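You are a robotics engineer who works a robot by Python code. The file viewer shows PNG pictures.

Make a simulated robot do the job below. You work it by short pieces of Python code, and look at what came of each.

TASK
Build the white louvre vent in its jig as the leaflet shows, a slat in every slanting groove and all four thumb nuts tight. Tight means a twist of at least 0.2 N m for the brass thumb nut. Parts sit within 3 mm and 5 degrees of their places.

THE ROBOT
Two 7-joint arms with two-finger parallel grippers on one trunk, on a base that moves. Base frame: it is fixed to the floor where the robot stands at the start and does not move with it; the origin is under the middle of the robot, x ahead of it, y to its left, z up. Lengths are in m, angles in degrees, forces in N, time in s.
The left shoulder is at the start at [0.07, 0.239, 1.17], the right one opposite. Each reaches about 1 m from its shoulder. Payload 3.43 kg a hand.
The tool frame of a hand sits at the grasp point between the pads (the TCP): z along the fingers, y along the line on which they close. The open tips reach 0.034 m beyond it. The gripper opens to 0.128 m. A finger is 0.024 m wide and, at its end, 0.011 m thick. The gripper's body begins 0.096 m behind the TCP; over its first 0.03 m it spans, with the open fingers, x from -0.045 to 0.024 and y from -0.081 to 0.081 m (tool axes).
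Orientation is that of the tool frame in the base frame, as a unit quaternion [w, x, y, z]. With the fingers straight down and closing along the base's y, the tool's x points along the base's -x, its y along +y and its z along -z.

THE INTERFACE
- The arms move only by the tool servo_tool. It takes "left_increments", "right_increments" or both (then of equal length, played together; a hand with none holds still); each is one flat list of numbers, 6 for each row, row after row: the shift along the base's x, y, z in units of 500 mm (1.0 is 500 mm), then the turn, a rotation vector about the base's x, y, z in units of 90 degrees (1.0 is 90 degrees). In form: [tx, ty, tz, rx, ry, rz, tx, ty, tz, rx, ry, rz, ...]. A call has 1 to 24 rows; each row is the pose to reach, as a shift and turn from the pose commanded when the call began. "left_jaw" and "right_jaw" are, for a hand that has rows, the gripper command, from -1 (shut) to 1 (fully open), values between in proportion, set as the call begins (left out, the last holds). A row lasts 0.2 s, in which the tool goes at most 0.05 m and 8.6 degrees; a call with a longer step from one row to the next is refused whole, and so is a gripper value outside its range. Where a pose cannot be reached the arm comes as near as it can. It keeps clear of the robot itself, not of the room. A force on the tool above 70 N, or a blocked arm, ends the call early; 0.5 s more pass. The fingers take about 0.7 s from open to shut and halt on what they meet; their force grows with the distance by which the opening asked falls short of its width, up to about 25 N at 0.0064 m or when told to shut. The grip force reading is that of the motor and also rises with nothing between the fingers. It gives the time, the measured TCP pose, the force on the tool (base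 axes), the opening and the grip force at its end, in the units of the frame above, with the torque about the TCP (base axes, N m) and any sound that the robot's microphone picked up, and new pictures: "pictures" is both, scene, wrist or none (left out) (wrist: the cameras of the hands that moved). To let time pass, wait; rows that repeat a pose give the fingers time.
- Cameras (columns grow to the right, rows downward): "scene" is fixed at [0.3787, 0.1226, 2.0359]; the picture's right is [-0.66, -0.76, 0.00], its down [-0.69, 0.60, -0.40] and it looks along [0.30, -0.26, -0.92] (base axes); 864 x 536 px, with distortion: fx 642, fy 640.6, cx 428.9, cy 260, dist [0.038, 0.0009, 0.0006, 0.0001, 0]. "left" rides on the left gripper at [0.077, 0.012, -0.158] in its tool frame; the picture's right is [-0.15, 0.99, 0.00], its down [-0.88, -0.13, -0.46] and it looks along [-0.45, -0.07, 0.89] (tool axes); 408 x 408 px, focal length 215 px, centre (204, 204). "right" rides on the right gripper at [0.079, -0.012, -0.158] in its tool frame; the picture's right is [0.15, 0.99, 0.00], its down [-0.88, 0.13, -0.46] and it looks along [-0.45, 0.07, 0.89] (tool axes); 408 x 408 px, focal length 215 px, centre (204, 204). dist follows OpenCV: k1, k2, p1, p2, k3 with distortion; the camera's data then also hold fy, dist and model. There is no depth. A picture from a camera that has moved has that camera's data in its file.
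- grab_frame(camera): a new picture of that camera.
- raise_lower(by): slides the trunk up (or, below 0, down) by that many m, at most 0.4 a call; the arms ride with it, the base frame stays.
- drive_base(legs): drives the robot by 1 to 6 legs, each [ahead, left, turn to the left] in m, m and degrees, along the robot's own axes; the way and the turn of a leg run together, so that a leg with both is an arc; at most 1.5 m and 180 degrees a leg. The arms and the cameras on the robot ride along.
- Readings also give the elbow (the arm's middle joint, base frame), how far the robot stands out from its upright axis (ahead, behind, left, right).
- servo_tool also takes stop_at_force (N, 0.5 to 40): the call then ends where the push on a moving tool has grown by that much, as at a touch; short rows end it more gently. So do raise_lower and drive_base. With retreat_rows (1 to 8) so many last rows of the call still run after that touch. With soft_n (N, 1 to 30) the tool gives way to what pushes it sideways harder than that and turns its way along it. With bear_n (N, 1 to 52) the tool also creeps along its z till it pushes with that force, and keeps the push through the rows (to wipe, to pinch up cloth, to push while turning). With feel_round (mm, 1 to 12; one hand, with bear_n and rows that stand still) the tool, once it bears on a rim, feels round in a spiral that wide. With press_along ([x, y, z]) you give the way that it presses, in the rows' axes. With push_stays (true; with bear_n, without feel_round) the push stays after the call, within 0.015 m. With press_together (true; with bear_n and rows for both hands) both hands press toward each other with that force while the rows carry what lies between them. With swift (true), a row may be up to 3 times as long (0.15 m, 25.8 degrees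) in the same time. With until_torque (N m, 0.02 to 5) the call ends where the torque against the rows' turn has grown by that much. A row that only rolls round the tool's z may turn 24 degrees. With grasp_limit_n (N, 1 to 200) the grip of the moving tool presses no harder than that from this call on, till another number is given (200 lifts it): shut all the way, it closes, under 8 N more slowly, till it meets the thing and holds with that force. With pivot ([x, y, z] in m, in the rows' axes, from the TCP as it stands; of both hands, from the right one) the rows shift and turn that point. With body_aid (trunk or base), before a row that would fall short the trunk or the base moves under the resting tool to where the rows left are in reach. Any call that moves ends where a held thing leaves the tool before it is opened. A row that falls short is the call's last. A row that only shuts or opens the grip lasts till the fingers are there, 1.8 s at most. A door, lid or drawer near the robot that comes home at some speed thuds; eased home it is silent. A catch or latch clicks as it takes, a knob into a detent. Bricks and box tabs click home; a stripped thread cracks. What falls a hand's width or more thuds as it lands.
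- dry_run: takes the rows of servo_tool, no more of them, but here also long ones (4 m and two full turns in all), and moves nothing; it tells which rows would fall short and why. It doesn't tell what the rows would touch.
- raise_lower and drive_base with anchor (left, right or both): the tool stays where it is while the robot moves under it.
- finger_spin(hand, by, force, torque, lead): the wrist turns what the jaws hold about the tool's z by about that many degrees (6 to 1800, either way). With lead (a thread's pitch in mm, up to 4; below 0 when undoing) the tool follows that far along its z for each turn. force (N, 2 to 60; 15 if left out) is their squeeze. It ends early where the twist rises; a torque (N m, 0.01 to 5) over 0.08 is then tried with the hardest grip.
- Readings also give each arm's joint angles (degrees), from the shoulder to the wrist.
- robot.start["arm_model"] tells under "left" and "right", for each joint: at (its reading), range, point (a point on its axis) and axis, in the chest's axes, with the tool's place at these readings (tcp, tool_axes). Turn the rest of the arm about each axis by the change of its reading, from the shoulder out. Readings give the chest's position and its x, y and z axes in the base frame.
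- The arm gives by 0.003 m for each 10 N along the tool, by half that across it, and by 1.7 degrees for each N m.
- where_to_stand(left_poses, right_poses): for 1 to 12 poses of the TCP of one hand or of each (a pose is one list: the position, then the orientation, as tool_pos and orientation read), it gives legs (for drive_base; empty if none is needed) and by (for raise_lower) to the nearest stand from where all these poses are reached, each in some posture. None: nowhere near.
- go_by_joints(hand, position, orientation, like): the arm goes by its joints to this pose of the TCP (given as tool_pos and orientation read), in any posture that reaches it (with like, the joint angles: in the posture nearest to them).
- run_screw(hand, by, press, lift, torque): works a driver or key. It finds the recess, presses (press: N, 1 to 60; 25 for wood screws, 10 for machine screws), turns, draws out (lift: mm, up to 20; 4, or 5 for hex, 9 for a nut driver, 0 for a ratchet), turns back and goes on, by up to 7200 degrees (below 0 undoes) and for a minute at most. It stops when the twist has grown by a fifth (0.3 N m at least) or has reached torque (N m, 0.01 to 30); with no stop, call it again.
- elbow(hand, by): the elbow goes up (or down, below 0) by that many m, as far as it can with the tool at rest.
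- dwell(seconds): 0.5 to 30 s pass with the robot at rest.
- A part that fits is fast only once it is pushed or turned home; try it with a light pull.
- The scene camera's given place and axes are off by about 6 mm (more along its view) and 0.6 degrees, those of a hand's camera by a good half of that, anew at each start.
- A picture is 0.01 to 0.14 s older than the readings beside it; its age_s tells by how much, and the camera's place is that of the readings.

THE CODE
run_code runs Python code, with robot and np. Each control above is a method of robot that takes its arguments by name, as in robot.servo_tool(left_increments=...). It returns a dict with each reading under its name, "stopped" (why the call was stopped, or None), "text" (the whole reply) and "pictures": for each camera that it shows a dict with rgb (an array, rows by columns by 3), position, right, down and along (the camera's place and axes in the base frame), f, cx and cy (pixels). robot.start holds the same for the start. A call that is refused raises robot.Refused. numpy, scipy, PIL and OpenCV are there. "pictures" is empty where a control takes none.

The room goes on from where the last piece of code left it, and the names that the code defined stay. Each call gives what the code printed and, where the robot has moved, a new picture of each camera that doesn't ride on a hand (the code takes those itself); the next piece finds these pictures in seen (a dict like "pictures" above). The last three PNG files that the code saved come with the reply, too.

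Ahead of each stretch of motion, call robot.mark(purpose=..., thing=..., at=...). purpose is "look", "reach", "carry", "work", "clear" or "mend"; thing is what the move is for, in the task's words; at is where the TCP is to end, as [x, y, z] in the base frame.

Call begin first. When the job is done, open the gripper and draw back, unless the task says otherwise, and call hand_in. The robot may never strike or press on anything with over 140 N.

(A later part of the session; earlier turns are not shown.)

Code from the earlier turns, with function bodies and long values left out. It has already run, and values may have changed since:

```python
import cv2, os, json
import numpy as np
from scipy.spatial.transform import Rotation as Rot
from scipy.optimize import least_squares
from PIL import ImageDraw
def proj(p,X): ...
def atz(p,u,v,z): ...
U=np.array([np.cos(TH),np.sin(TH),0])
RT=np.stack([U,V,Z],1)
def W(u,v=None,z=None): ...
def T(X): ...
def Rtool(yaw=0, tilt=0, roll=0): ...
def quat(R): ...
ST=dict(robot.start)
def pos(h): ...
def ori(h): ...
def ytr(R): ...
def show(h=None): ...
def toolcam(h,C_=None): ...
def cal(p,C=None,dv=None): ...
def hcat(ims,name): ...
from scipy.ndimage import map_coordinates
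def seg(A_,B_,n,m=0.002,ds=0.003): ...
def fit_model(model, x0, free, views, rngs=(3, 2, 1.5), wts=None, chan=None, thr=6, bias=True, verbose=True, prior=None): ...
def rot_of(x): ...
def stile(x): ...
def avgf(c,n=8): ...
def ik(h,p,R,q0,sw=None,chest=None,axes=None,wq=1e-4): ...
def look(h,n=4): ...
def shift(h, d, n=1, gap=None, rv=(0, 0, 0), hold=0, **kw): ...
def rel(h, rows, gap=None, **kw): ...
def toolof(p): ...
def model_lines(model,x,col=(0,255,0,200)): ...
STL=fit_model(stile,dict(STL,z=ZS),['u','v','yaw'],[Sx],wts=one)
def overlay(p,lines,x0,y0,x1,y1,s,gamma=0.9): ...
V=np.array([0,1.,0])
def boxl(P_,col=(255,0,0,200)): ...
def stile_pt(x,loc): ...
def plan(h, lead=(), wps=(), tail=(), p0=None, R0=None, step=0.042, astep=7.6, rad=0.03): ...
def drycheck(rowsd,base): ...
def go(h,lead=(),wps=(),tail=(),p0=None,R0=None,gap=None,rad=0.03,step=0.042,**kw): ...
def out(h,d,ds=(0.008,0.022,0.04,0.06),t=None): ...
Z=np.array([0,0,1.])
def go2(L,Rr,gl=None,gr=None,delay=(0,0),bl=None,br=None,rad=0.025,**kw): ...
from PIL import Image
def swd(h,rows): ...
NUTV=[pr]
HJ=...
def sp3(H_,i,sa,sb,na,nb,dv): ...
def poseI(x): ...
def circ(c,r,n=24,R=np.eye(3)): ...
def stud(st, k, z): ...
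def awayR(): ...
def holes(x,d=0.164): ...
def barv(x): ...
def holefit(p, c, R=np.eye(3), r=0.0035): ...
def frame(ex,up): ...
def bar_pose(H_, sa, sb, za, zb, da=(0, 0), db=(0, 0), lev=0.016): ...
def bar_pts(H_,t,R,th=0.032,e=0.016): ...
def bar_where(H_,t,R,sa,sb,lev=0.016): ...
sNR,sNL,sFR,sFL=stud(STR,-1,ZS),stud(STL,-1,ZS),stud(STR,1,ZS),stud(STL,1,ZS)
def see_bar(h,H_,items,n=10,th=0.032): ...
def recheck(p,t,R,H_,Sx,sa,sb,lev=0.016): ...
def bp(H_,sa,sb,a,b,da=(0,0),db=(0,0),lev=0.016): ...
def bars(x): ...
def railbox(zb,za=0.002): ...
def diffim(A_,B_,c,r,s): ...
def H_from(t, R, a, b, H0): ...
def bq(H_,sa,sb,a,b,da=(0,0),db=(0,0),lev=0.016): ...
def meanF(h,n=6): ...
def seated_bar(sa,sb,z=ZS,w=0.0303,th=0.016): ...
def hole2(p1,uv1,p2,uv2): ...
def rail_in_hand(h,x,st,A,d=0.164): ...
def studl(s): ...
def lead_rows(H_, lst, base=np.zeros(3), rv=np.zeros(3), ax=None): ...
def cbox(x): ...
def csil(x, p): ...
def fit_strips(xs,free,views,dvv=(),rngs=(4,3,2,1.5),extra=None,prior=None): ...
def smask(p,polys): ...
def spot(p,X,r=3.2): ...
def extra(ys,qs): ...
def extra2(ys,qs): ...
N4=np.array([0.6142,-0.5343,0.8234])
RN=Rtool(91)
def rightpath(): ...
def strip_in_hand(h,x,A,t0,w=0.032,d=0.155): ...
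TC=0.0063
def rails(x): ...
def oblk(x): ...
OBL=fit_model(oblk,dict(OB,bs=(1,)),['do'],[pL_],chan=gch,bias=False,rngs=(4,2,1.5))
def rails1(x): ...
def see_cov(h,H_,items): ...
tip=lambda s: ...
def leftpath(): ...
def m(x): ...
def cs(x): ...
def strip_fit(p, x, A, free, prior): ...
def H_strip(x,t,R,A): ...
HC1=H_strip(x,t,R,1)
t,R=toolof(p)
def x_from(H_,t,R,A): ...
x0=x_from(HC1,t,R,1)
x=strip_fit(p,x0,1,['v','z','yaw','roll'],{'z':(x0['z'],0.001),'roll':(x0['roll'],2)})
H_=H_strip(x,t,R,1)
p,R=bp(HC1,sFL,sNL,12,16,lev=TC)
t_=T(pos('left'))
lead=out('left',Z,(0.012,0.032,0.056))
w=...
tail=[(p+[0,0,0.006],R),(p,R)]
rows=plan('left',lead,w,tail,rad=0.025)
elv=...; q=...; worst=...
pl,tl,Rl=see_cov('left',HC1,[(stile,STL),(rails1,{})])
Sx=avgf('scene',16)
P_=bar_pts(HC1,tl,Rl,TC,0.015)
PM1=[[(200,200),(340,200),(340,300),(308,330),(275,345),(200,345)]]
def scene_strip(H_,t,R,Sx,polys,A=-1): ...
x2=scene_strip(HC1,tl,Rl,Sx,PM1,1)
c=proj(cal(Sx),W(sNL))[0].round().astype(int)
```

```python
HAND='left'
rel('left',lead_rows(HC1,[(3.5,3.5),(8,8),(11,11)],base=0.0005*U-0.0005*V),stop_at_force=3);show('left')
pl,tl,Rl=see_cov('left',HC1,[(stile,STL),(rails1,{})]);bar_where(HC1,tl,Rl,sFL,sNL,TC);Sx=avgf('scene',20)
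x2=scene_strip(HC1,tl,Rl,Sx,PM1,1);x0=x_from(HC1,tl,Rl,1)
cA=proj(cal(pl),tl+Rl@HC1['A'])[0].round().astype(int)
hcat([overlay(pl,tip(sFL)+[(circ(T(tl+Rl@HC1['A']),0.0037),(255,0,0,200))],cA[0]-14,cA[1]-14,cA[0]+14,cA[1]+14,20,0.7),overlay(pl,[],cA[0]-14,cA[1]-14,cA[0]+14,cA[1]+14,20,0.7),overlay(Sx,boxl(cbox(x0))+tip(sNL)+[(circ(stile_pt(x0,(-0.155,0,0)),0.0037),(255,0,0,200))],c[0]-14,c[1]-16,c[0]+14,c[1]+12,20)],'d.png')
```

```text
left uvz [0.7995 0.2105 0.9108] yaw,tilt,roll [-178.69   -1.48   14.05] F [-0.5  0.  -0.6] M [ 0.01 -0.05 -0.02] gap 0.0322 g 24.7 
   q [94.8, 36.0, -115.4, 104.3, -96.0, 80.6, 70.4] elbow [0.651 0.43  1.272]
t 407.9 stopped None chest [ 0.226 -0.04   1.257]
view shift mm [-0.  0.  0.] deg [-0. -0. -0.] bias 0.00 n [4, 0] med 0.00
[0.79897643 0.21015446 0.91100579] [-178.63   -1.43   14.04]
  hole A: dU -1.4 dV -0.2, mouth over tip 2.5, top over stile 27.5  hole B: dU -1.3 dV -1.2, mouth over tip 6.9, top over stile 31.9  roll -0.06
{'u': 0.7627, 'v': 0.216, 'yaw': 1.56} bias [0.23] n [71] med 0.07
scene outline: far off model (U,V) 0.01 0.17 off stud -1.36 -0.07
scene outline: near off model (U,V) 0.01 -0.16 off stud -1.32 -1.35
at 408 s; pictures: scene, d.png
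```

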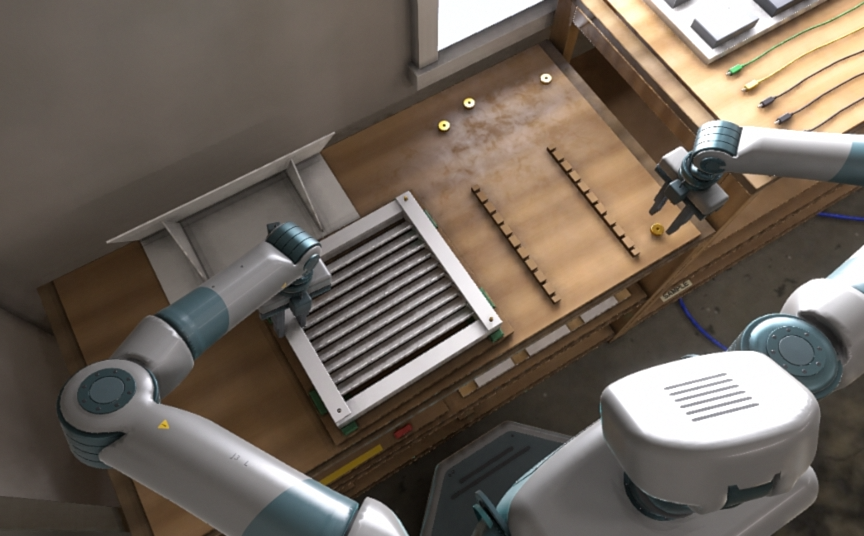

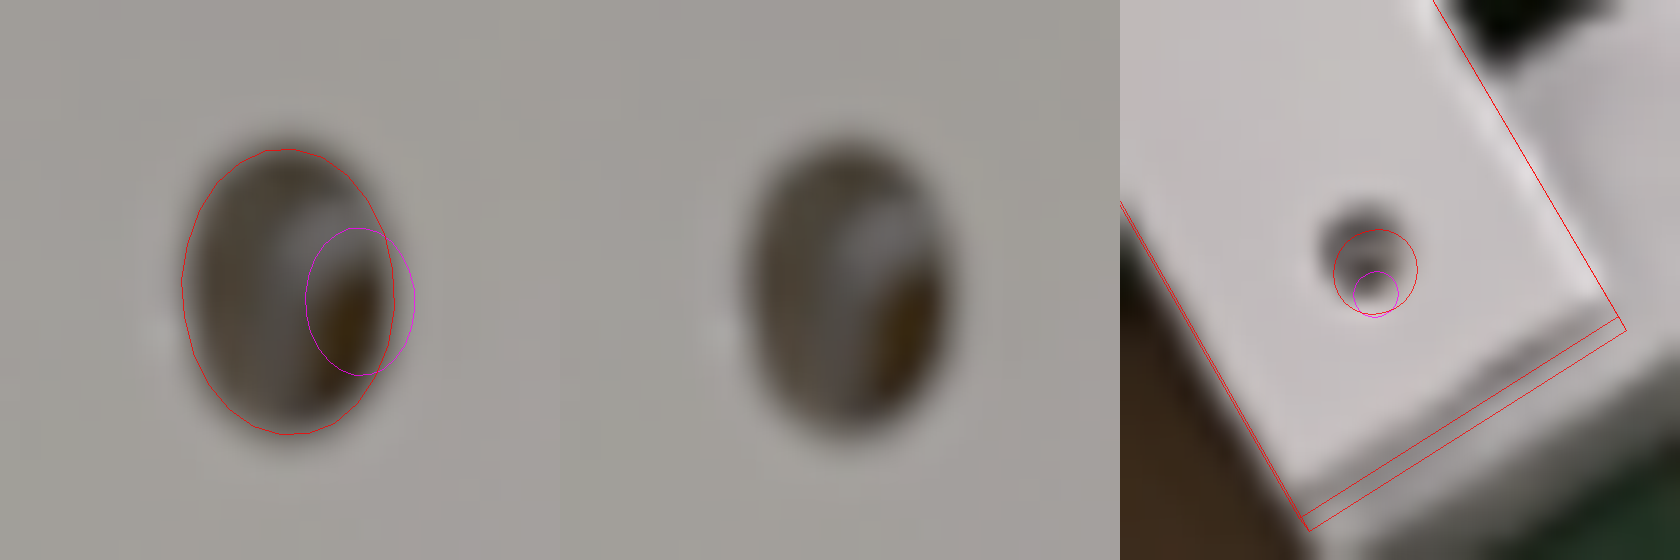

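```python
robot.mark(purpose='work',thing='second cover strip onto its studs',at=list(W(bq(HC1,sFL,sNL,14,14,lev=TC)[0])))
rows=lead_rows(HC1,[(1,1),(2.8,2.8),(4.8,5),(6.5,7.5),(8,10),(9.5,12.5),(11,15),(12.5,17),(14.5,19),(16.5,21)],base=-0.0003*U+0.0002*V,rv=np.array([0,0,-0.2]))
rel('left',rows,stop_at_force=3);show('left')
pl,tl,Rl=look('left',8);bar_where(HC1,tl,Rl,sFL,sNL,TC);Sx=avgf('scene',16);x0=x_from(HC1,tl,Rl,1)
hcat([overlay(pl,boxl(cbox(x0)),120,0,270,220,3.6,0.8),overlay(Sx,tip(sNL),c[0]-14,c[1]-16,c[0]+14,c[1]+12,20),overlay(Sx,[],c[0]-14,c[1]-16,c[0]+14,c[1]+12,20)],'c.png')
```

```text
>> ["stopped in row 10 (left hand): the force on the tool changed by as much as was asked; the commanded pose now lies on the row's line, as far along as the tool got"]
left uvz [0.7975 0.2099 0.8978] yaw,tilt,roll [-178.69   -0.56   14.14] F [0.9 0.3 0. ] M [-0.03 -0.01  0.06] gap 0.0322 g 24.8 
   q [93.7, 36.0, -115.8, 104.8, -98.2, 79.7, 71.6] elbow [0.654 0.425 1.264]
t 410.4 stopped stopped in row 10 (left hand): the force on the tool changed by as much as was asked; the commanded pose now lies on the row's line, as far along as the tool got chest [ 0.226 -0.04   1.257]
  hole A: dU -1.8 dV -1.0, mouth over tip -7.8, top over stile 17.2  hole B: dU -1.8 dV -0.5, mouth over tip -8.1, top over stile 16.9  roll -0.21
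at 410 s; pictures: scene, c.png
```

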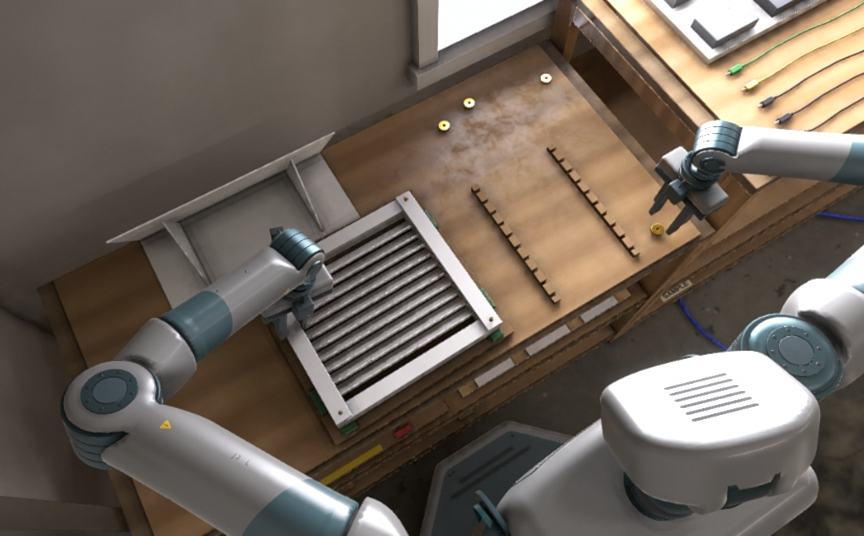

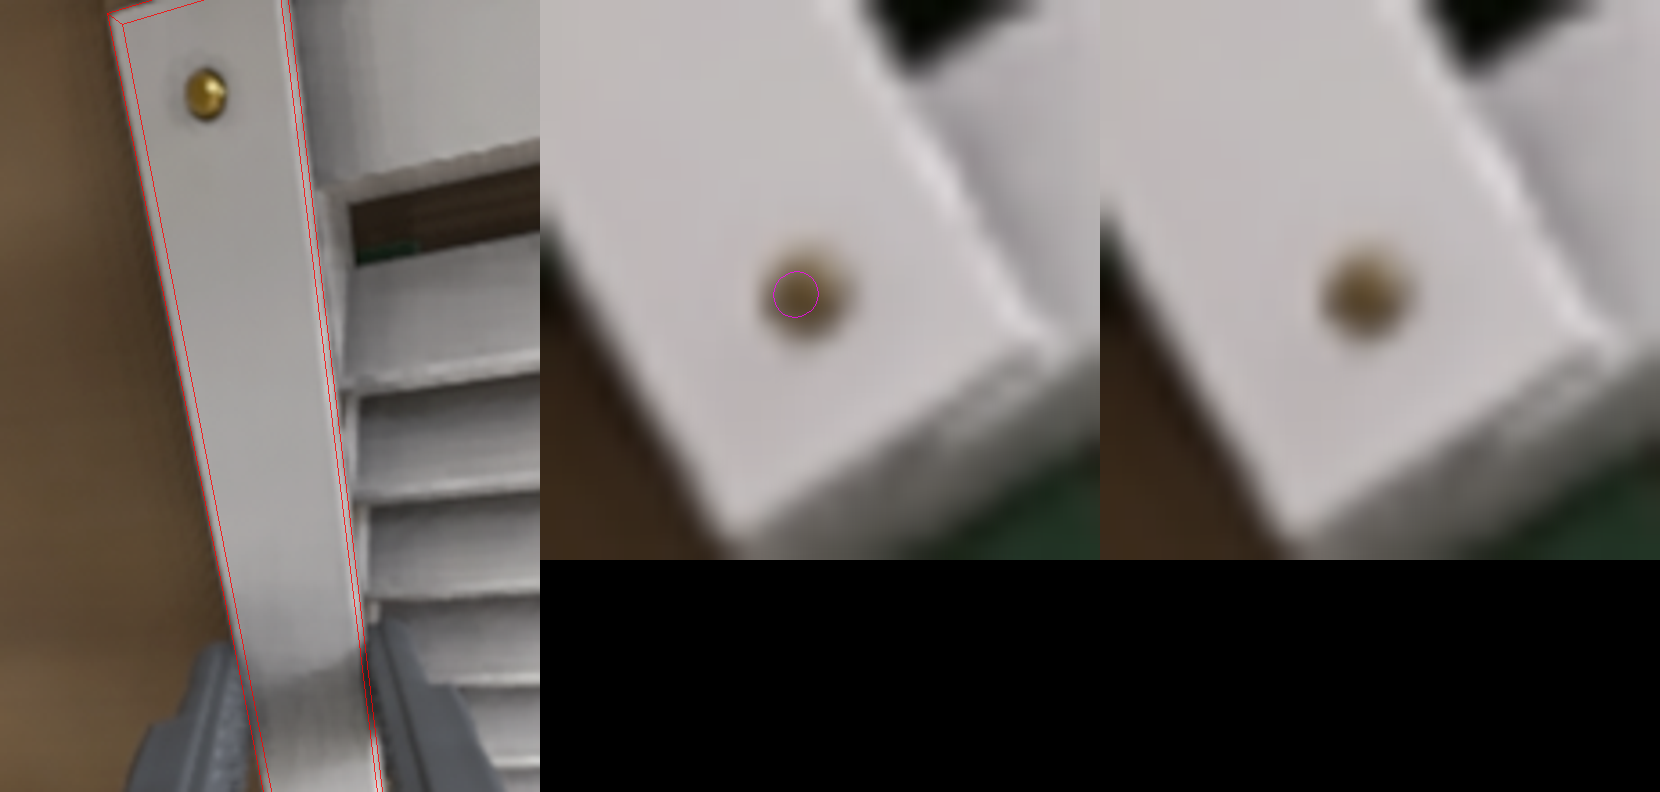

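```python
NUT={1:np.array([1.0678,-0.2897,0.8234]),2:np.array([1.0912,-0.3719,0.8234]),3:np.array([1.0564,-0.5633,0.8234]),4:N4}
def P7(p,R): return [float(x) for x in np.r_[W(np.array(p)),quat(R)]]
lst=[P7(NUT[k]+[0,0,0.025],Rtool(20)) for k in(1,2,3)]+[P7([s[0],s[1],0.9],Rtool(20)) for s in(sFR,sFL,sNL)]
print(robot.where_to_stand(right_poses=lst)['text'])
print(robot.where_to_stand(right_poses=lst[:3])['text'])
hcat([overlay(Sx,[],400,400,620,536,4,0.6),overlay(NUTV[0],[],200,0,408,270,3.2,0.6)],'d.png')
print(ST['robot x, y, heading'],T(np.r_[ST['robot x, y, heading'][:2],0]),ST['stands out'])
```

```text
legs: [[0.0, -0.075, 0.0], [0.0, 0.0, 60.0]]
by: -0.1
legs: [[0.0, -0.3, 0.0], [0.0, 0.0, 60.0]]
by: -0.1
[0.2129, -0.0745, -9.6] [ 0.22240873 -0.03756352  0.        ] [0.68, 0.299, 0.548, 0.741]
at 410 s; pictures: scene, d.png
```

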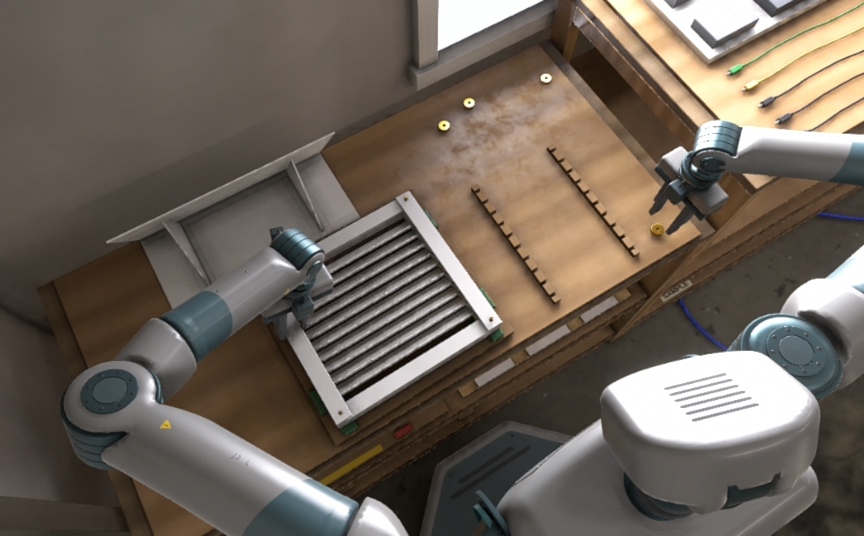

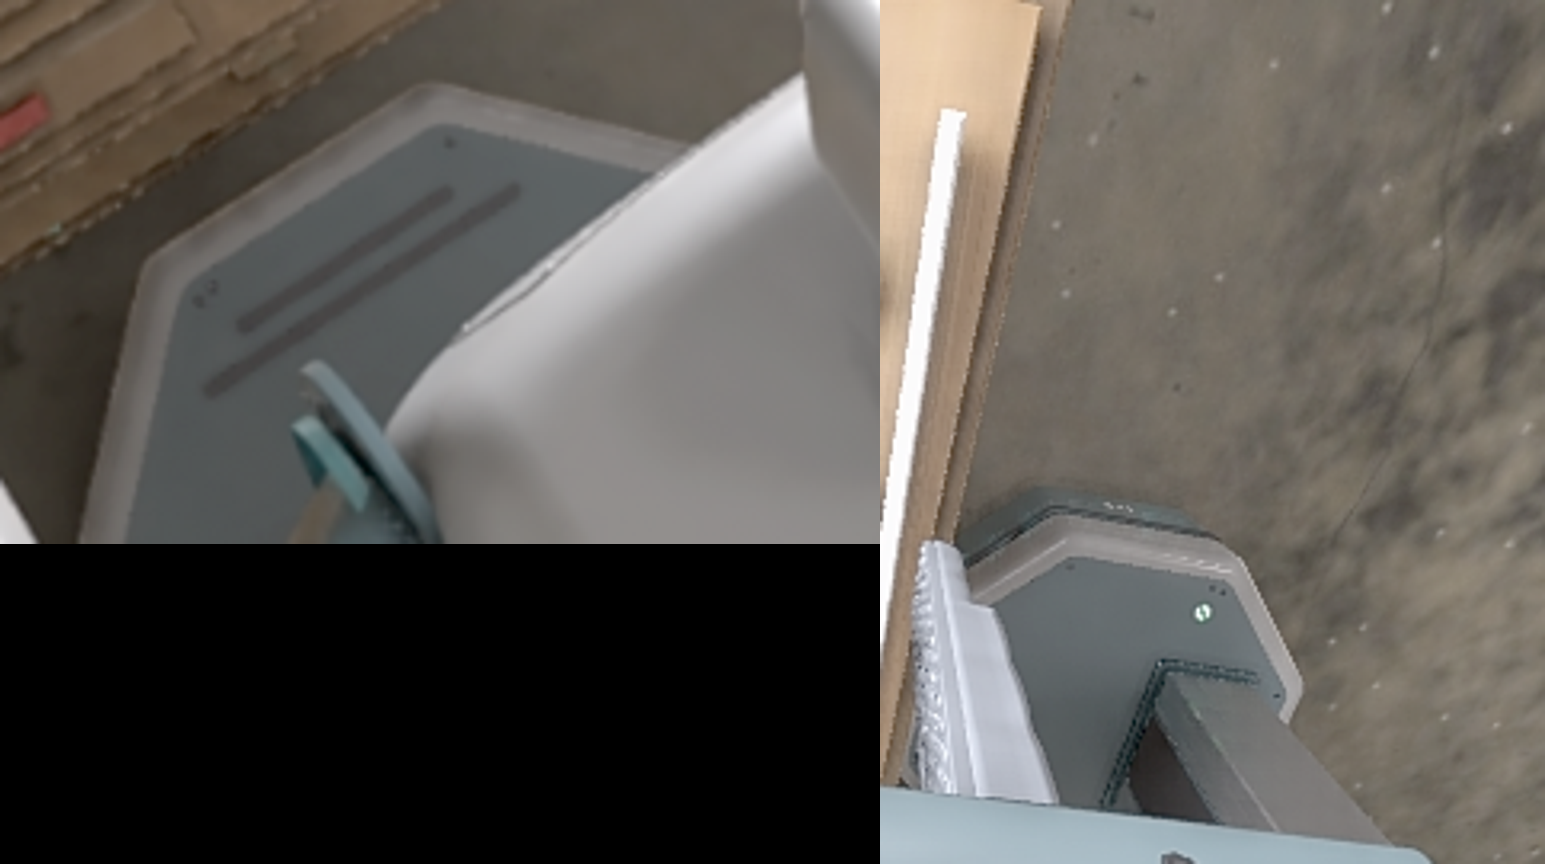

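```python
q=cal(Sx)
for z in(0.15,0.2,0.25,0.3,0.35):
    print(z,'base corners',(T(atz(q,437,465.5,z))-[0.2224,-0.0376,0]).round(3),(T(atz(q,507.5,420.5,z))-[0.2224,-0.0376,0]).round(3),'bench low edge',T(atz(q,400,468,z)).round(3),T(atz(q,510,400,z)).round(3))
pr=avgf('right',16);NUTV.append(pr)
ims=[]
for p in(NUTV[0],HJ['pic'],pr):
    c_=proj(cal(p),W(N4))[0].round().astype(int);ims.append(overlay(p,[(circ(N4,0.013),(255,0,0,160)),(circ(N4-[0,0,0.0142],0.013),(0,0,255,160))],c_[0]-24,c_[1]-24,c_[0]+24,c_[1]+24,12,0.8))
hcat(ims,'c.png')
ims=[]
for k in(1,2,3):
    c_=proj(q,W(NUT[k]))[0].round().astype(int);ims.append(overlay(Sx,[(circ(NUT[k],0.013),(255,0,0,160)),(circ(NUT[k]-[0,0,0.0142],0.013),(0,0,255,160))],c_[0]-12,c_[1]-12,c_[0]+12,c_[1]+12,22,0.9))
hcat(ims,'d.png')
```

```text
0.15 base corners [0.278 0.105 0.15 ] [ 0.278 -0.133  0.15 ] bench low edge [0.548 0.159 0.15 ] [ 0.546 -0.21   0.15 ]
0.2 base corners [0.274 0.108 0.2  ] [ 0.274 -0.124  0.2  ] bench low edge [0.543 0.16  0.2  ] [ 0.541 -0.2    0.2  ]
0.25 base corners [0.27  0.111 0.25 ] [ 0.27  -0.115  0.25 ] bench low edge [0.538 0.16  0.25 ] [ 0.535 -0.189  0.25 ]
0.3 base corners [0.266 0.114 0.3  ] [ 0.266 -0.105  0.3  ] bench low edge [0.532 0.161 0.3  ] [ 0.53  -0.179  0.3  ]
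0.35 base corners [0.262 0.117 0.35 ] [ 0.262 -0.096  0.35 ] bench low edge [0.527 0.162 0.35 ] [ 0.525 -0.168  0.35 ]
at 410 s; pictures: c.png, d.png
```

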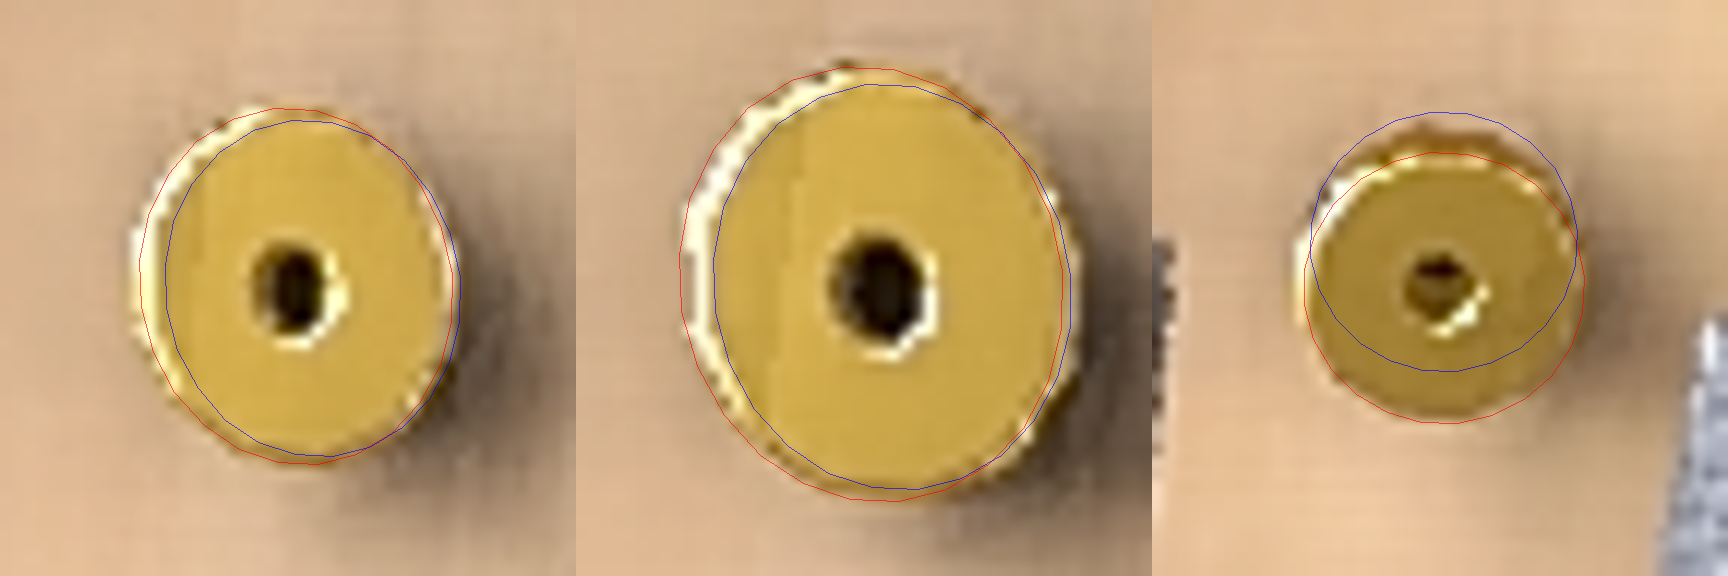

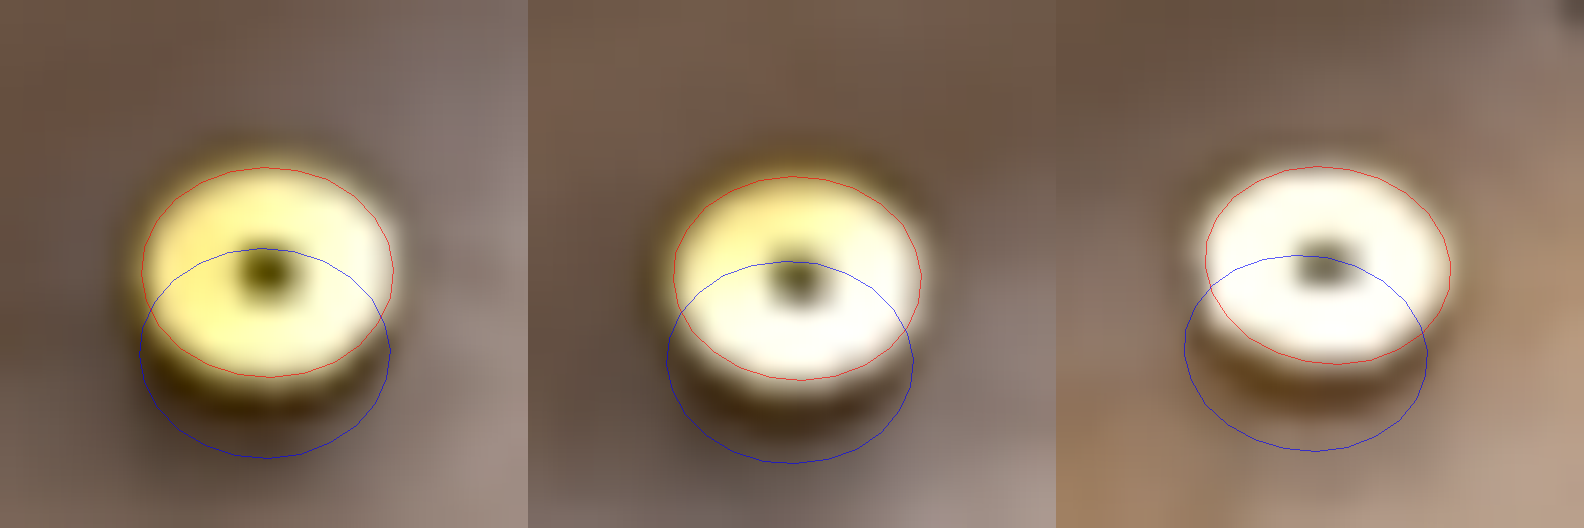

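```python
def ringfit(p,c,R=np.eye(3),r=0.013,rng=0.002,chan=None,use=None):
    # outer rim of the brass disc by its colour
    c=np.array(c,float);a=np.linspace(0,2*np.pi,48,endpoint=False);N=np.stack([np.cos(a),np.sin(a),0*a],1)@R.T;q=cal(p);f=p['f32']
    g=(f[...,0]*0.5+f[...,1]*0.5-f[...,2])/(f.sum(2)+60)
    for it in range(3):
        rs=np.linspace(r-rng,r+rng,41);E=[];ok=[]
        for n in N:
            uv=proj(q,W(c+rs[:,None]*n));I=map_coordinates(g,[uv[:,1],uv[:,0]],order=1,mode='nearest');G=I[:-6]-I[6:];k=G.argmax();w=np.clip(G-0.5*G[k],0,None)*(np.abs(np.arange(len(G))-k)<10);E.append((w*rs[3:-3]).sum()/max(w.sum(),1e-9))
        E=np.array(E);m=np.ones(48,bool) if use is None else use(a)
        s=least_squares(lambda x:((x[0]*np.cos(a)+x[1]*np.sin(a)+x[2]-E)*1e3)[m],[0,0,r],loss='cauchy',f_scale=0.3,x_scale=1e-3);c=c+R@[s.x[0],s.x[1],0];r=s.x[2]
    return c,r,np.median(np.abs(s.fun))
pr,tr_,Rr=look('right',12);print(T(tr_),ytr(Rr))
c4=T(atz(cal(pr),proj(cal(pr),W(N4))[0].round()[0]-24+(1444-1152)/12-.5,proj(cal(pr),W(N4))[0].round()[1]-24+291/12-.5,0.8234));print(c4,ringfit(pr,N4))
pgN=np.array([c4[0],c4[1],0.8480]);t_=T(tr_)
rl=[(pgN+(t_-pgN)*[g,g,f],RN) for f,g in((0.9,0.5),(0.7,0.1),(0.48,0),(0.28,0),(0.13,0),(0.04,0),(0,0))]
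PARK=np.array([0.60,0.22,0.995])
def leftpath():
    lead=out('left',T(-ori('left')[:,2]),(0.004,0.012,0.024,0.04))
    return lead,[(lead[-1][0]+[-0.006,-0.003,0.022],Rtool(181,0,12)),(np.array([0.71,0.21,0.99]),Rtool(181,0,6)),(PARK,Rtool(181))],()
rows=plan('left',*leftpath());q=np.array(ST['left_joint angles'])
for p_,R_ in rows[3::2]+rows[-1:]:
    q,e,el=ik('left',p_,R_,q);print(T(p_).round(3),e,el,q)
print(swd('left',rows));drycheck({'left':rows},{'left':(pos('left'),ori('left'))})
```

```text
[ 0.61615958 -0.53479035  0.89209337] [90.86  0.15  0.02]
[ 0.61421679 -0.53434552  0.8234    ] (array([ 0.61430574, -0.53379464,  0.8234    ]), np.float64(0.012222144202177616), np.float64(0.22945416987836445))
[0.798 0.2   0.937] 0.0 [0.658 0.424 1.286] [  96.5   35.1 -114.3  105.5  -94.6   82.5   71.6]
[0.74  0.205 0.979] 0.0 [0.62  0.474 1.306] [ 100.5   43.3 -111.8  119.1  -92.3   81.7   75.7]
[0.658 0.215 0.992] 0.0 [0.576 0.52  1.306] [ 102.1   51.8 -110.9  134.1  -92.9   80.    82.2]
[0.6   0.22  0.995] 0.0053 [0.541 0.552 1.247] [ 88.3  58.8 -93.9 143.  -94.   87.7  85.2]
[0.6   0.22  0.995] 0.0053 [0.537 0.55  1.2  ] [ 75.4  58.3 -78.2 143.  -94.4  95.8  84.6]
[0.526 0.525 0.523 0.52  0.488 0.451 0.41  0.368 0.331 0.31 ]
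at 410 s; pictures: scene
```

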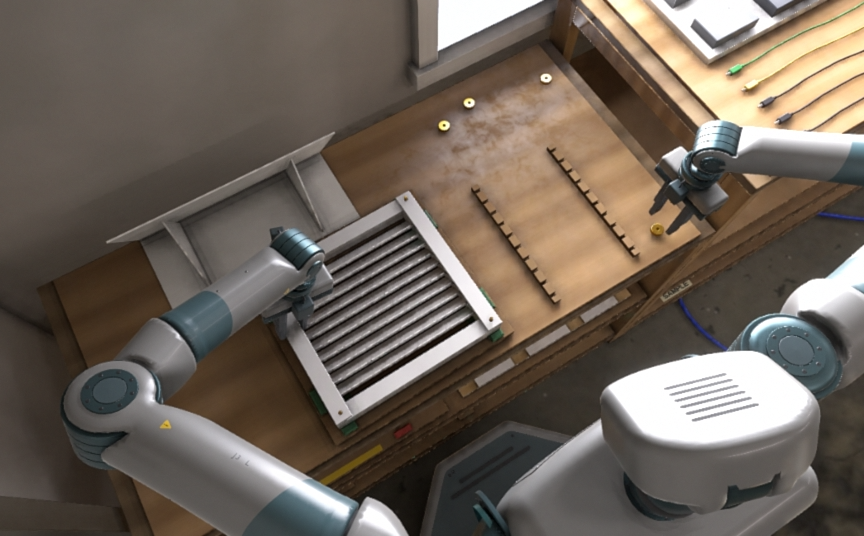

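```python
PARK=np.array([0.62,0.22,0.985])
robot.mark(purpose='clear',thing='second cover strip',at=list(W(PARK)))
shift('left',(0,0,0.0015),gap=0.047);show('left')
pl=avgf('left',4);im1=overlay(pl,[],120,0,270,220,3.6,0.8)
robot.mark(purpose='reach',thing='first thumb nut',at=list(W(pgN)))
go2(leftpath(),(rl,(),()),delay=(0,3),br=(tr_,Rr));show('left');show('right')
pr,tr_,Rr=look('right',12);print(T(tr_),ytr(Rr));Sx=avgf('scene',8)
c_=proj(cal(pr),W(N4))[0].round().astype(int);print(c_,(W(c4)-tr_)@Rr)
hcat([im1,overlay(pr,[(circ(c4,0.013),(255,0,0,160))]+[(tr_+np.array([[0,-0.02,0.0246],[0,0.02,0.0246]])@Rr.T,(0,255,0,200)),(tr_+np.array([[-0.02,0,0.0246],[0.02,0,0.0246]])@Rr.T,(0,255,0,200))],c_[0]-40,c_[1]-35,c_[0]+40,c_[1]+35,11,0.8)],'c.png')
```

```text
left uvz [0.7974 0.2108 0.9013] yaw,tilt,roll [-178.81   -0.65   14.02] F [-1.   0.7 -0.1] M [-0.02 -0.01 -0.04] gap 0.0464 g 0.0 
   q [93.8, 36.0, -115.7, 104.7, -97.9, 79.8, 71.2] elbow [0.654 0.425 1.264]
t 410.9 stopped None chest [ 0.226 -0.04   1.257]
left uvz [0.6223 0.2225 0.9839] yaw,tilt,roll [-178.79    0.23    0.02] F [-0.6 -0.1 -0.3] M [ 0.01 -0.01  0.02] gap 0.0469 g 0.1 
   q [100.2, 57.3, -110.3, 140.8, -96.0, 78.4, 84.3] elbow [0.546 0.544 1.294]
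t 413.6 stopped None chest [ 0.225 -0.039  1.258]
right uvz [ 0.6129 -0.5335  0.8477] yaw,tilt,roll [90.94  0.02 -0.16] F [-0.1  0.5  0. ] M [0.01 0.01 0.01] gap 0.0417 g 0.0 
   q [77.0, 85.1, -106.7, 120.8, 72.4, -65.4, -50.9] elbow [ 0.355 -0.704  1.234]
t 413.6 stopped None chest [ 0.225 -0.039  1.258]
[ 0.61394286 -0.53398965  0.84867267] [90.89  0.01 -0.02]
[204 183] [ 0.00035159 -0.00026583  0.02527282]
at 414 s; pictures: scene, c.png
```

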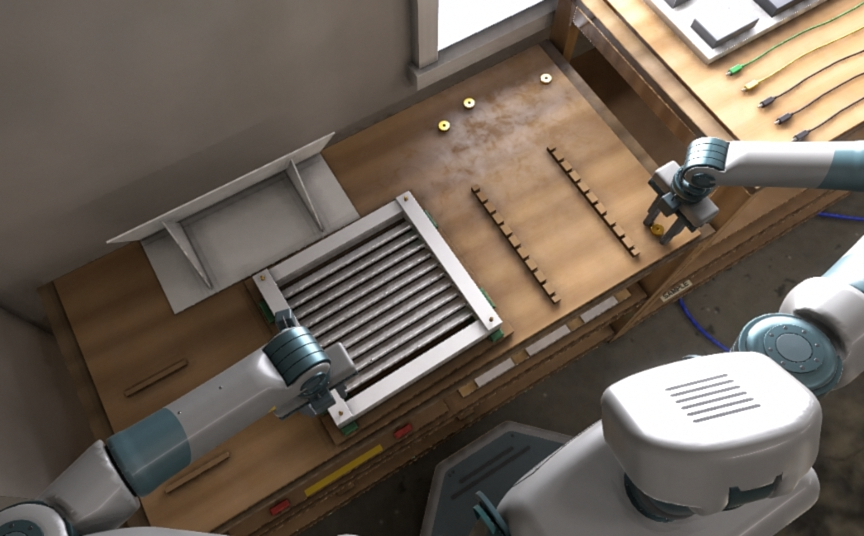

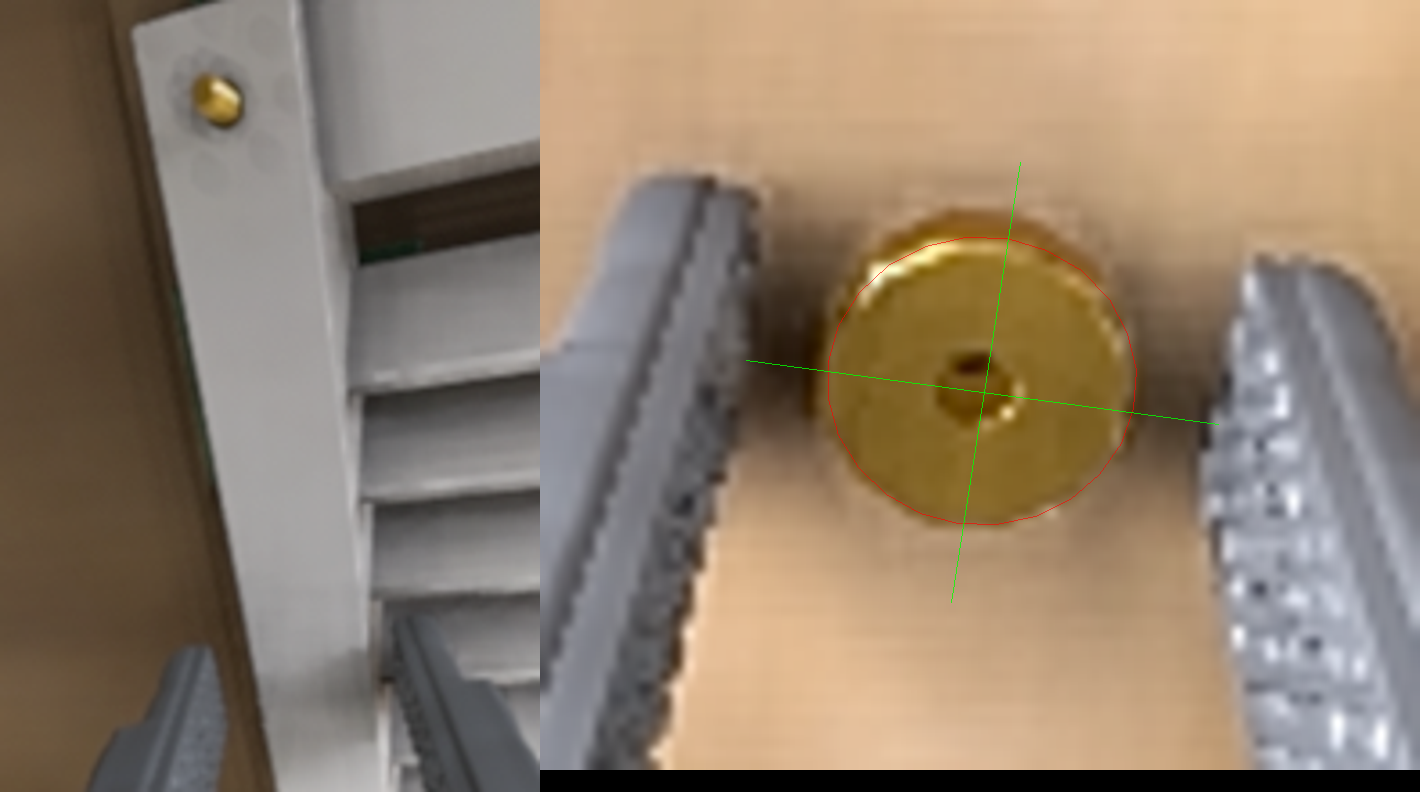

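```python
shift('right',(0,0,0),gap=0);show('right')
pN,tr_,Rr=look('right',16);print(T(tr_),ytr(Rr))
def toolview(p,z,half=0.019,res=0.00005,gamma=0.8,name=None,marks=()):
    q=toolcam(p['hand']);xs=np.arange(half,-half,-res);ys=np.arange(-half,half,res);Xx,Yy=np.meshgrid(xs,ys,indexing='ij')
    uv=proj(q,np.stack([Xx.ravel(),Yy.ravel(),np.full(Xx.size,z)],1)).astype(np.float32);rgb=(255*(np.clip(p['f32'],0,255)/255.)**gamma).astype(np.uint8)
    im=Image.fromarray(cv2.remap(rgb,uv[:,0].reshape(Xx.shape),uv[:,1].reshape(Xx.shape),cv2.INTER_CUBIC));d=ImageDraw.Draw(im,'RGBA');c=half/res
    d.line([(c,0),(c,2*c)],fill=(0,255,0,120));d.line([(0,c),(2*c,c)],fill=(0,255,0,120))
    for r in(0.0038,0.013):d.ellipse([c-r/res,c-r/res,c+r/res,c+r/res],outline=(255,0,0,160))
    return im
hcat([toolview(pr,0.0248),toolview(pN,0.0248)],'d.png')
```

```text
right uvz [ 0.6127 -0.5334  0.8477] yaw,tilt,roll [90.94 -0.07 -0.09] F [-0.6 -0.8  0.1] M [-0.02 -0.01 -0.03] gap 0.0252 g 25.1 
   q [77.0, 85.1, -106.7, 120.8, 72.5, -65.4, -51.0] elbow [ 0.357 -0.704  1.234]
t 414.1 stopped None chest [ 0.225 -0.039  1.258]
[ 0.6137026  -0.53391602  0.84872894] [90.9  -0.04  0.01]
at 414 s; pictures: scene, d.png
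```

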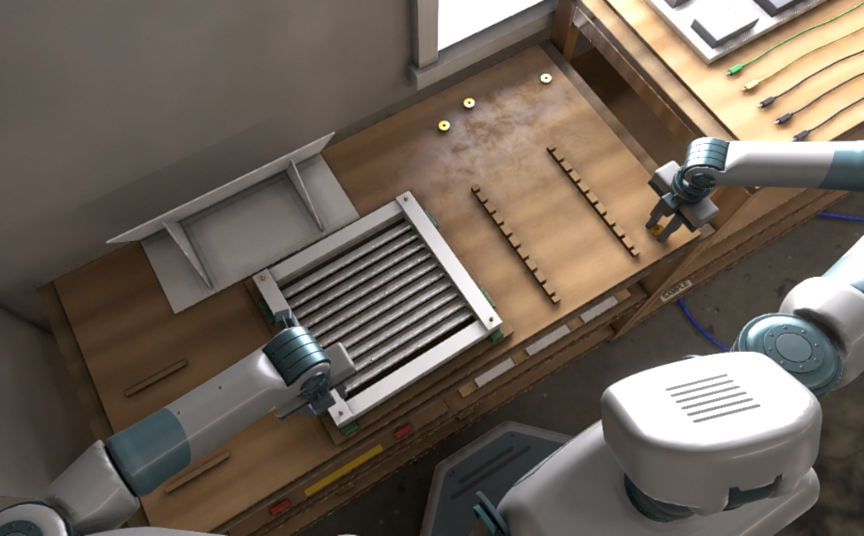

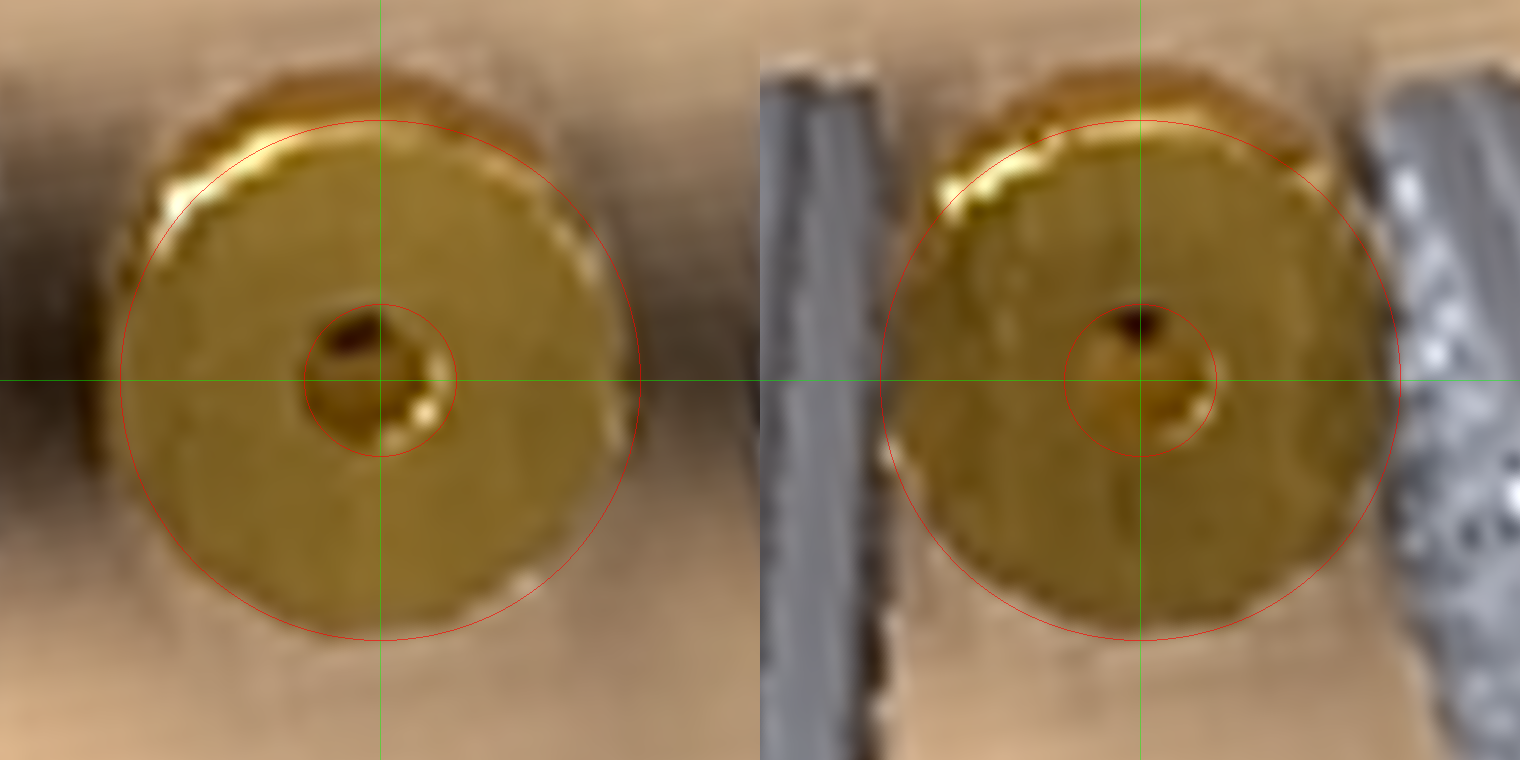

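```python
HN=np.array([0.0004,0,0.0248]);YN=250
t_=T(pos('right'));lead=out('right',Z,(0.008,0.024,0.048))
p=np.array([sNR[0],sNR[1],0.9445])
w=[(t_+[0.002,0.012,0.085],Rtool(100)),(np.array([0.645,-0.39,0.955]),Rtool(148)),(np.array([0.645,-0.25,0.96]),Rtool(198)),(p+[0.002,-0.012,0.012],Rtool(244)),(p,Rtool(YN))]
rows=plan('right',lead,w,(),rad=0.025);q=np.array(ST['right_joint angles']);print(len(rows),swd('right',rows).min())
for p_,R_ in rows[3::3]+rows[-1:]:
    q,e,el=ik('right',p_,R_,q);print(T(p_).round(3),e,el,q)
assert abs(q[6])<168 and e<0.001
robot.mark(purpose='carry',thing='first thumb nut',at=list(W(p-[0,0,0.03])))
go('right',lead,w,rad=0.025);show('right');print(ST["right joints allow a turn about the tool's z of"])
pr,tr_,Rr=look('right',14);print(T(tr_),ytr(Rr))
def covers(x):
    sg=[]
    for a,b,k in((sNR,sFR,'r'),(sNL,sFL,'l')):
        if k not in x['which']:continue
        o=U*x.get(k+'u',0)+[0,0,TC];a=a+o+V*x.get(k+'n',0);b=b+o+V*x.get(k+'f',0)
        for s in(1,-1):sg.append(seg(a-0.015*U+s*0.016*V,b+0.015*U+s*0.016*V,s*V,0.003,0.004))
        sg.append(seg(a-0.015*U-0.016*V,a-0.015*U+0.016*V,-U,0.003,0.003));sg.append(seg(b+0.015*U-0.016*V,b+0.015*U+0.016*V,U,0.003,0.003))
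    return sg,np.zeros(3),np.eye(3)
hcat([overlay(pr,model_lines(covers,dict(which='r'))+model_lines(rails,{})+tip(sNR),40,0,408,270,3),overlay(pr,tip(sNR),180,140,235,205,12,0.8)],'c.png')
```

```text
25 0.357
[ 0.615 -0.523  0.924] 0.0 [ 0.342 -0.703  1.248] [  83.4   87.4 -101.1  125.1   79.6  -75.9  -59.4]
[ 0.628 -0.465  0.942] 0.0 [ 0.389 -0.695  1.247] [  85.3   81.2 -100.1  129.5   80.2  -79.2  -71.1]
[ 0.641 -0.405  0.952] 0.0 [ 0.448 -0.676  1.246] [ 86.6  73.  -99.8 132.   80.7 -81.1 -82.5]
[ 0.645 -0.342  0.957] 0.0 [ 0.508 -0.647  1.245] [ 87.3  64.  -99.9 134.5  80.6 -82.  -93.8]
[ 0.645 -0.28   0.959] 0.0 [ 0.567 -0.606  1.244] [  87.7   54.4 -100.2  135.6   80.6  -82.5 -105.2]
[ 0.639 -0.22   0.959] 0.0 [ 0.618 -0.555  1.244] [  88.    44.7 -100.5  135.9   80.5  -82.7 -117.1]
[ 0.625 -0.16   0.957] 0.0 [ 0.662 -0.493  1.242] [  88.    34.6 -100.9  135.5   80.4  -82.6 -130. ]
[ 0.616 -0.116  0.944] 0.0 [ 0.687 -0.442  1.234] [  87.1   27.  -102.2  133.5   78.9  -81.9 -142.3]
[ 0.616 -0.116  0.944] 0.0 [ 0.687 -0.442  1.234] [  87.1   27.  -102.2  133.5   78.9  -81.9 -142.3]
right uvz [ 0.616  -0.1156  0.9454] yaw,tilt,roll [-109.79   -0.22    0.26] F [-0.8  1.1 -1.5] M [-0.02  0.01 -0.02] gap 0.0252 g 25.1 
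   q [86.9, 26.9, -101.2, 134.2, 79.0, -82.8, -141.7] elbow [ 0.686 -0.44   1.232]
t 420.8 stopped None chest [ 0.225 -0.038  1.257]
[320.0, -30.0]
[ 0.61740109 -0.11199669  0.94517584] [-109.9    -0.18    0.05]
at 421 s; pictures: scene, c.png
```

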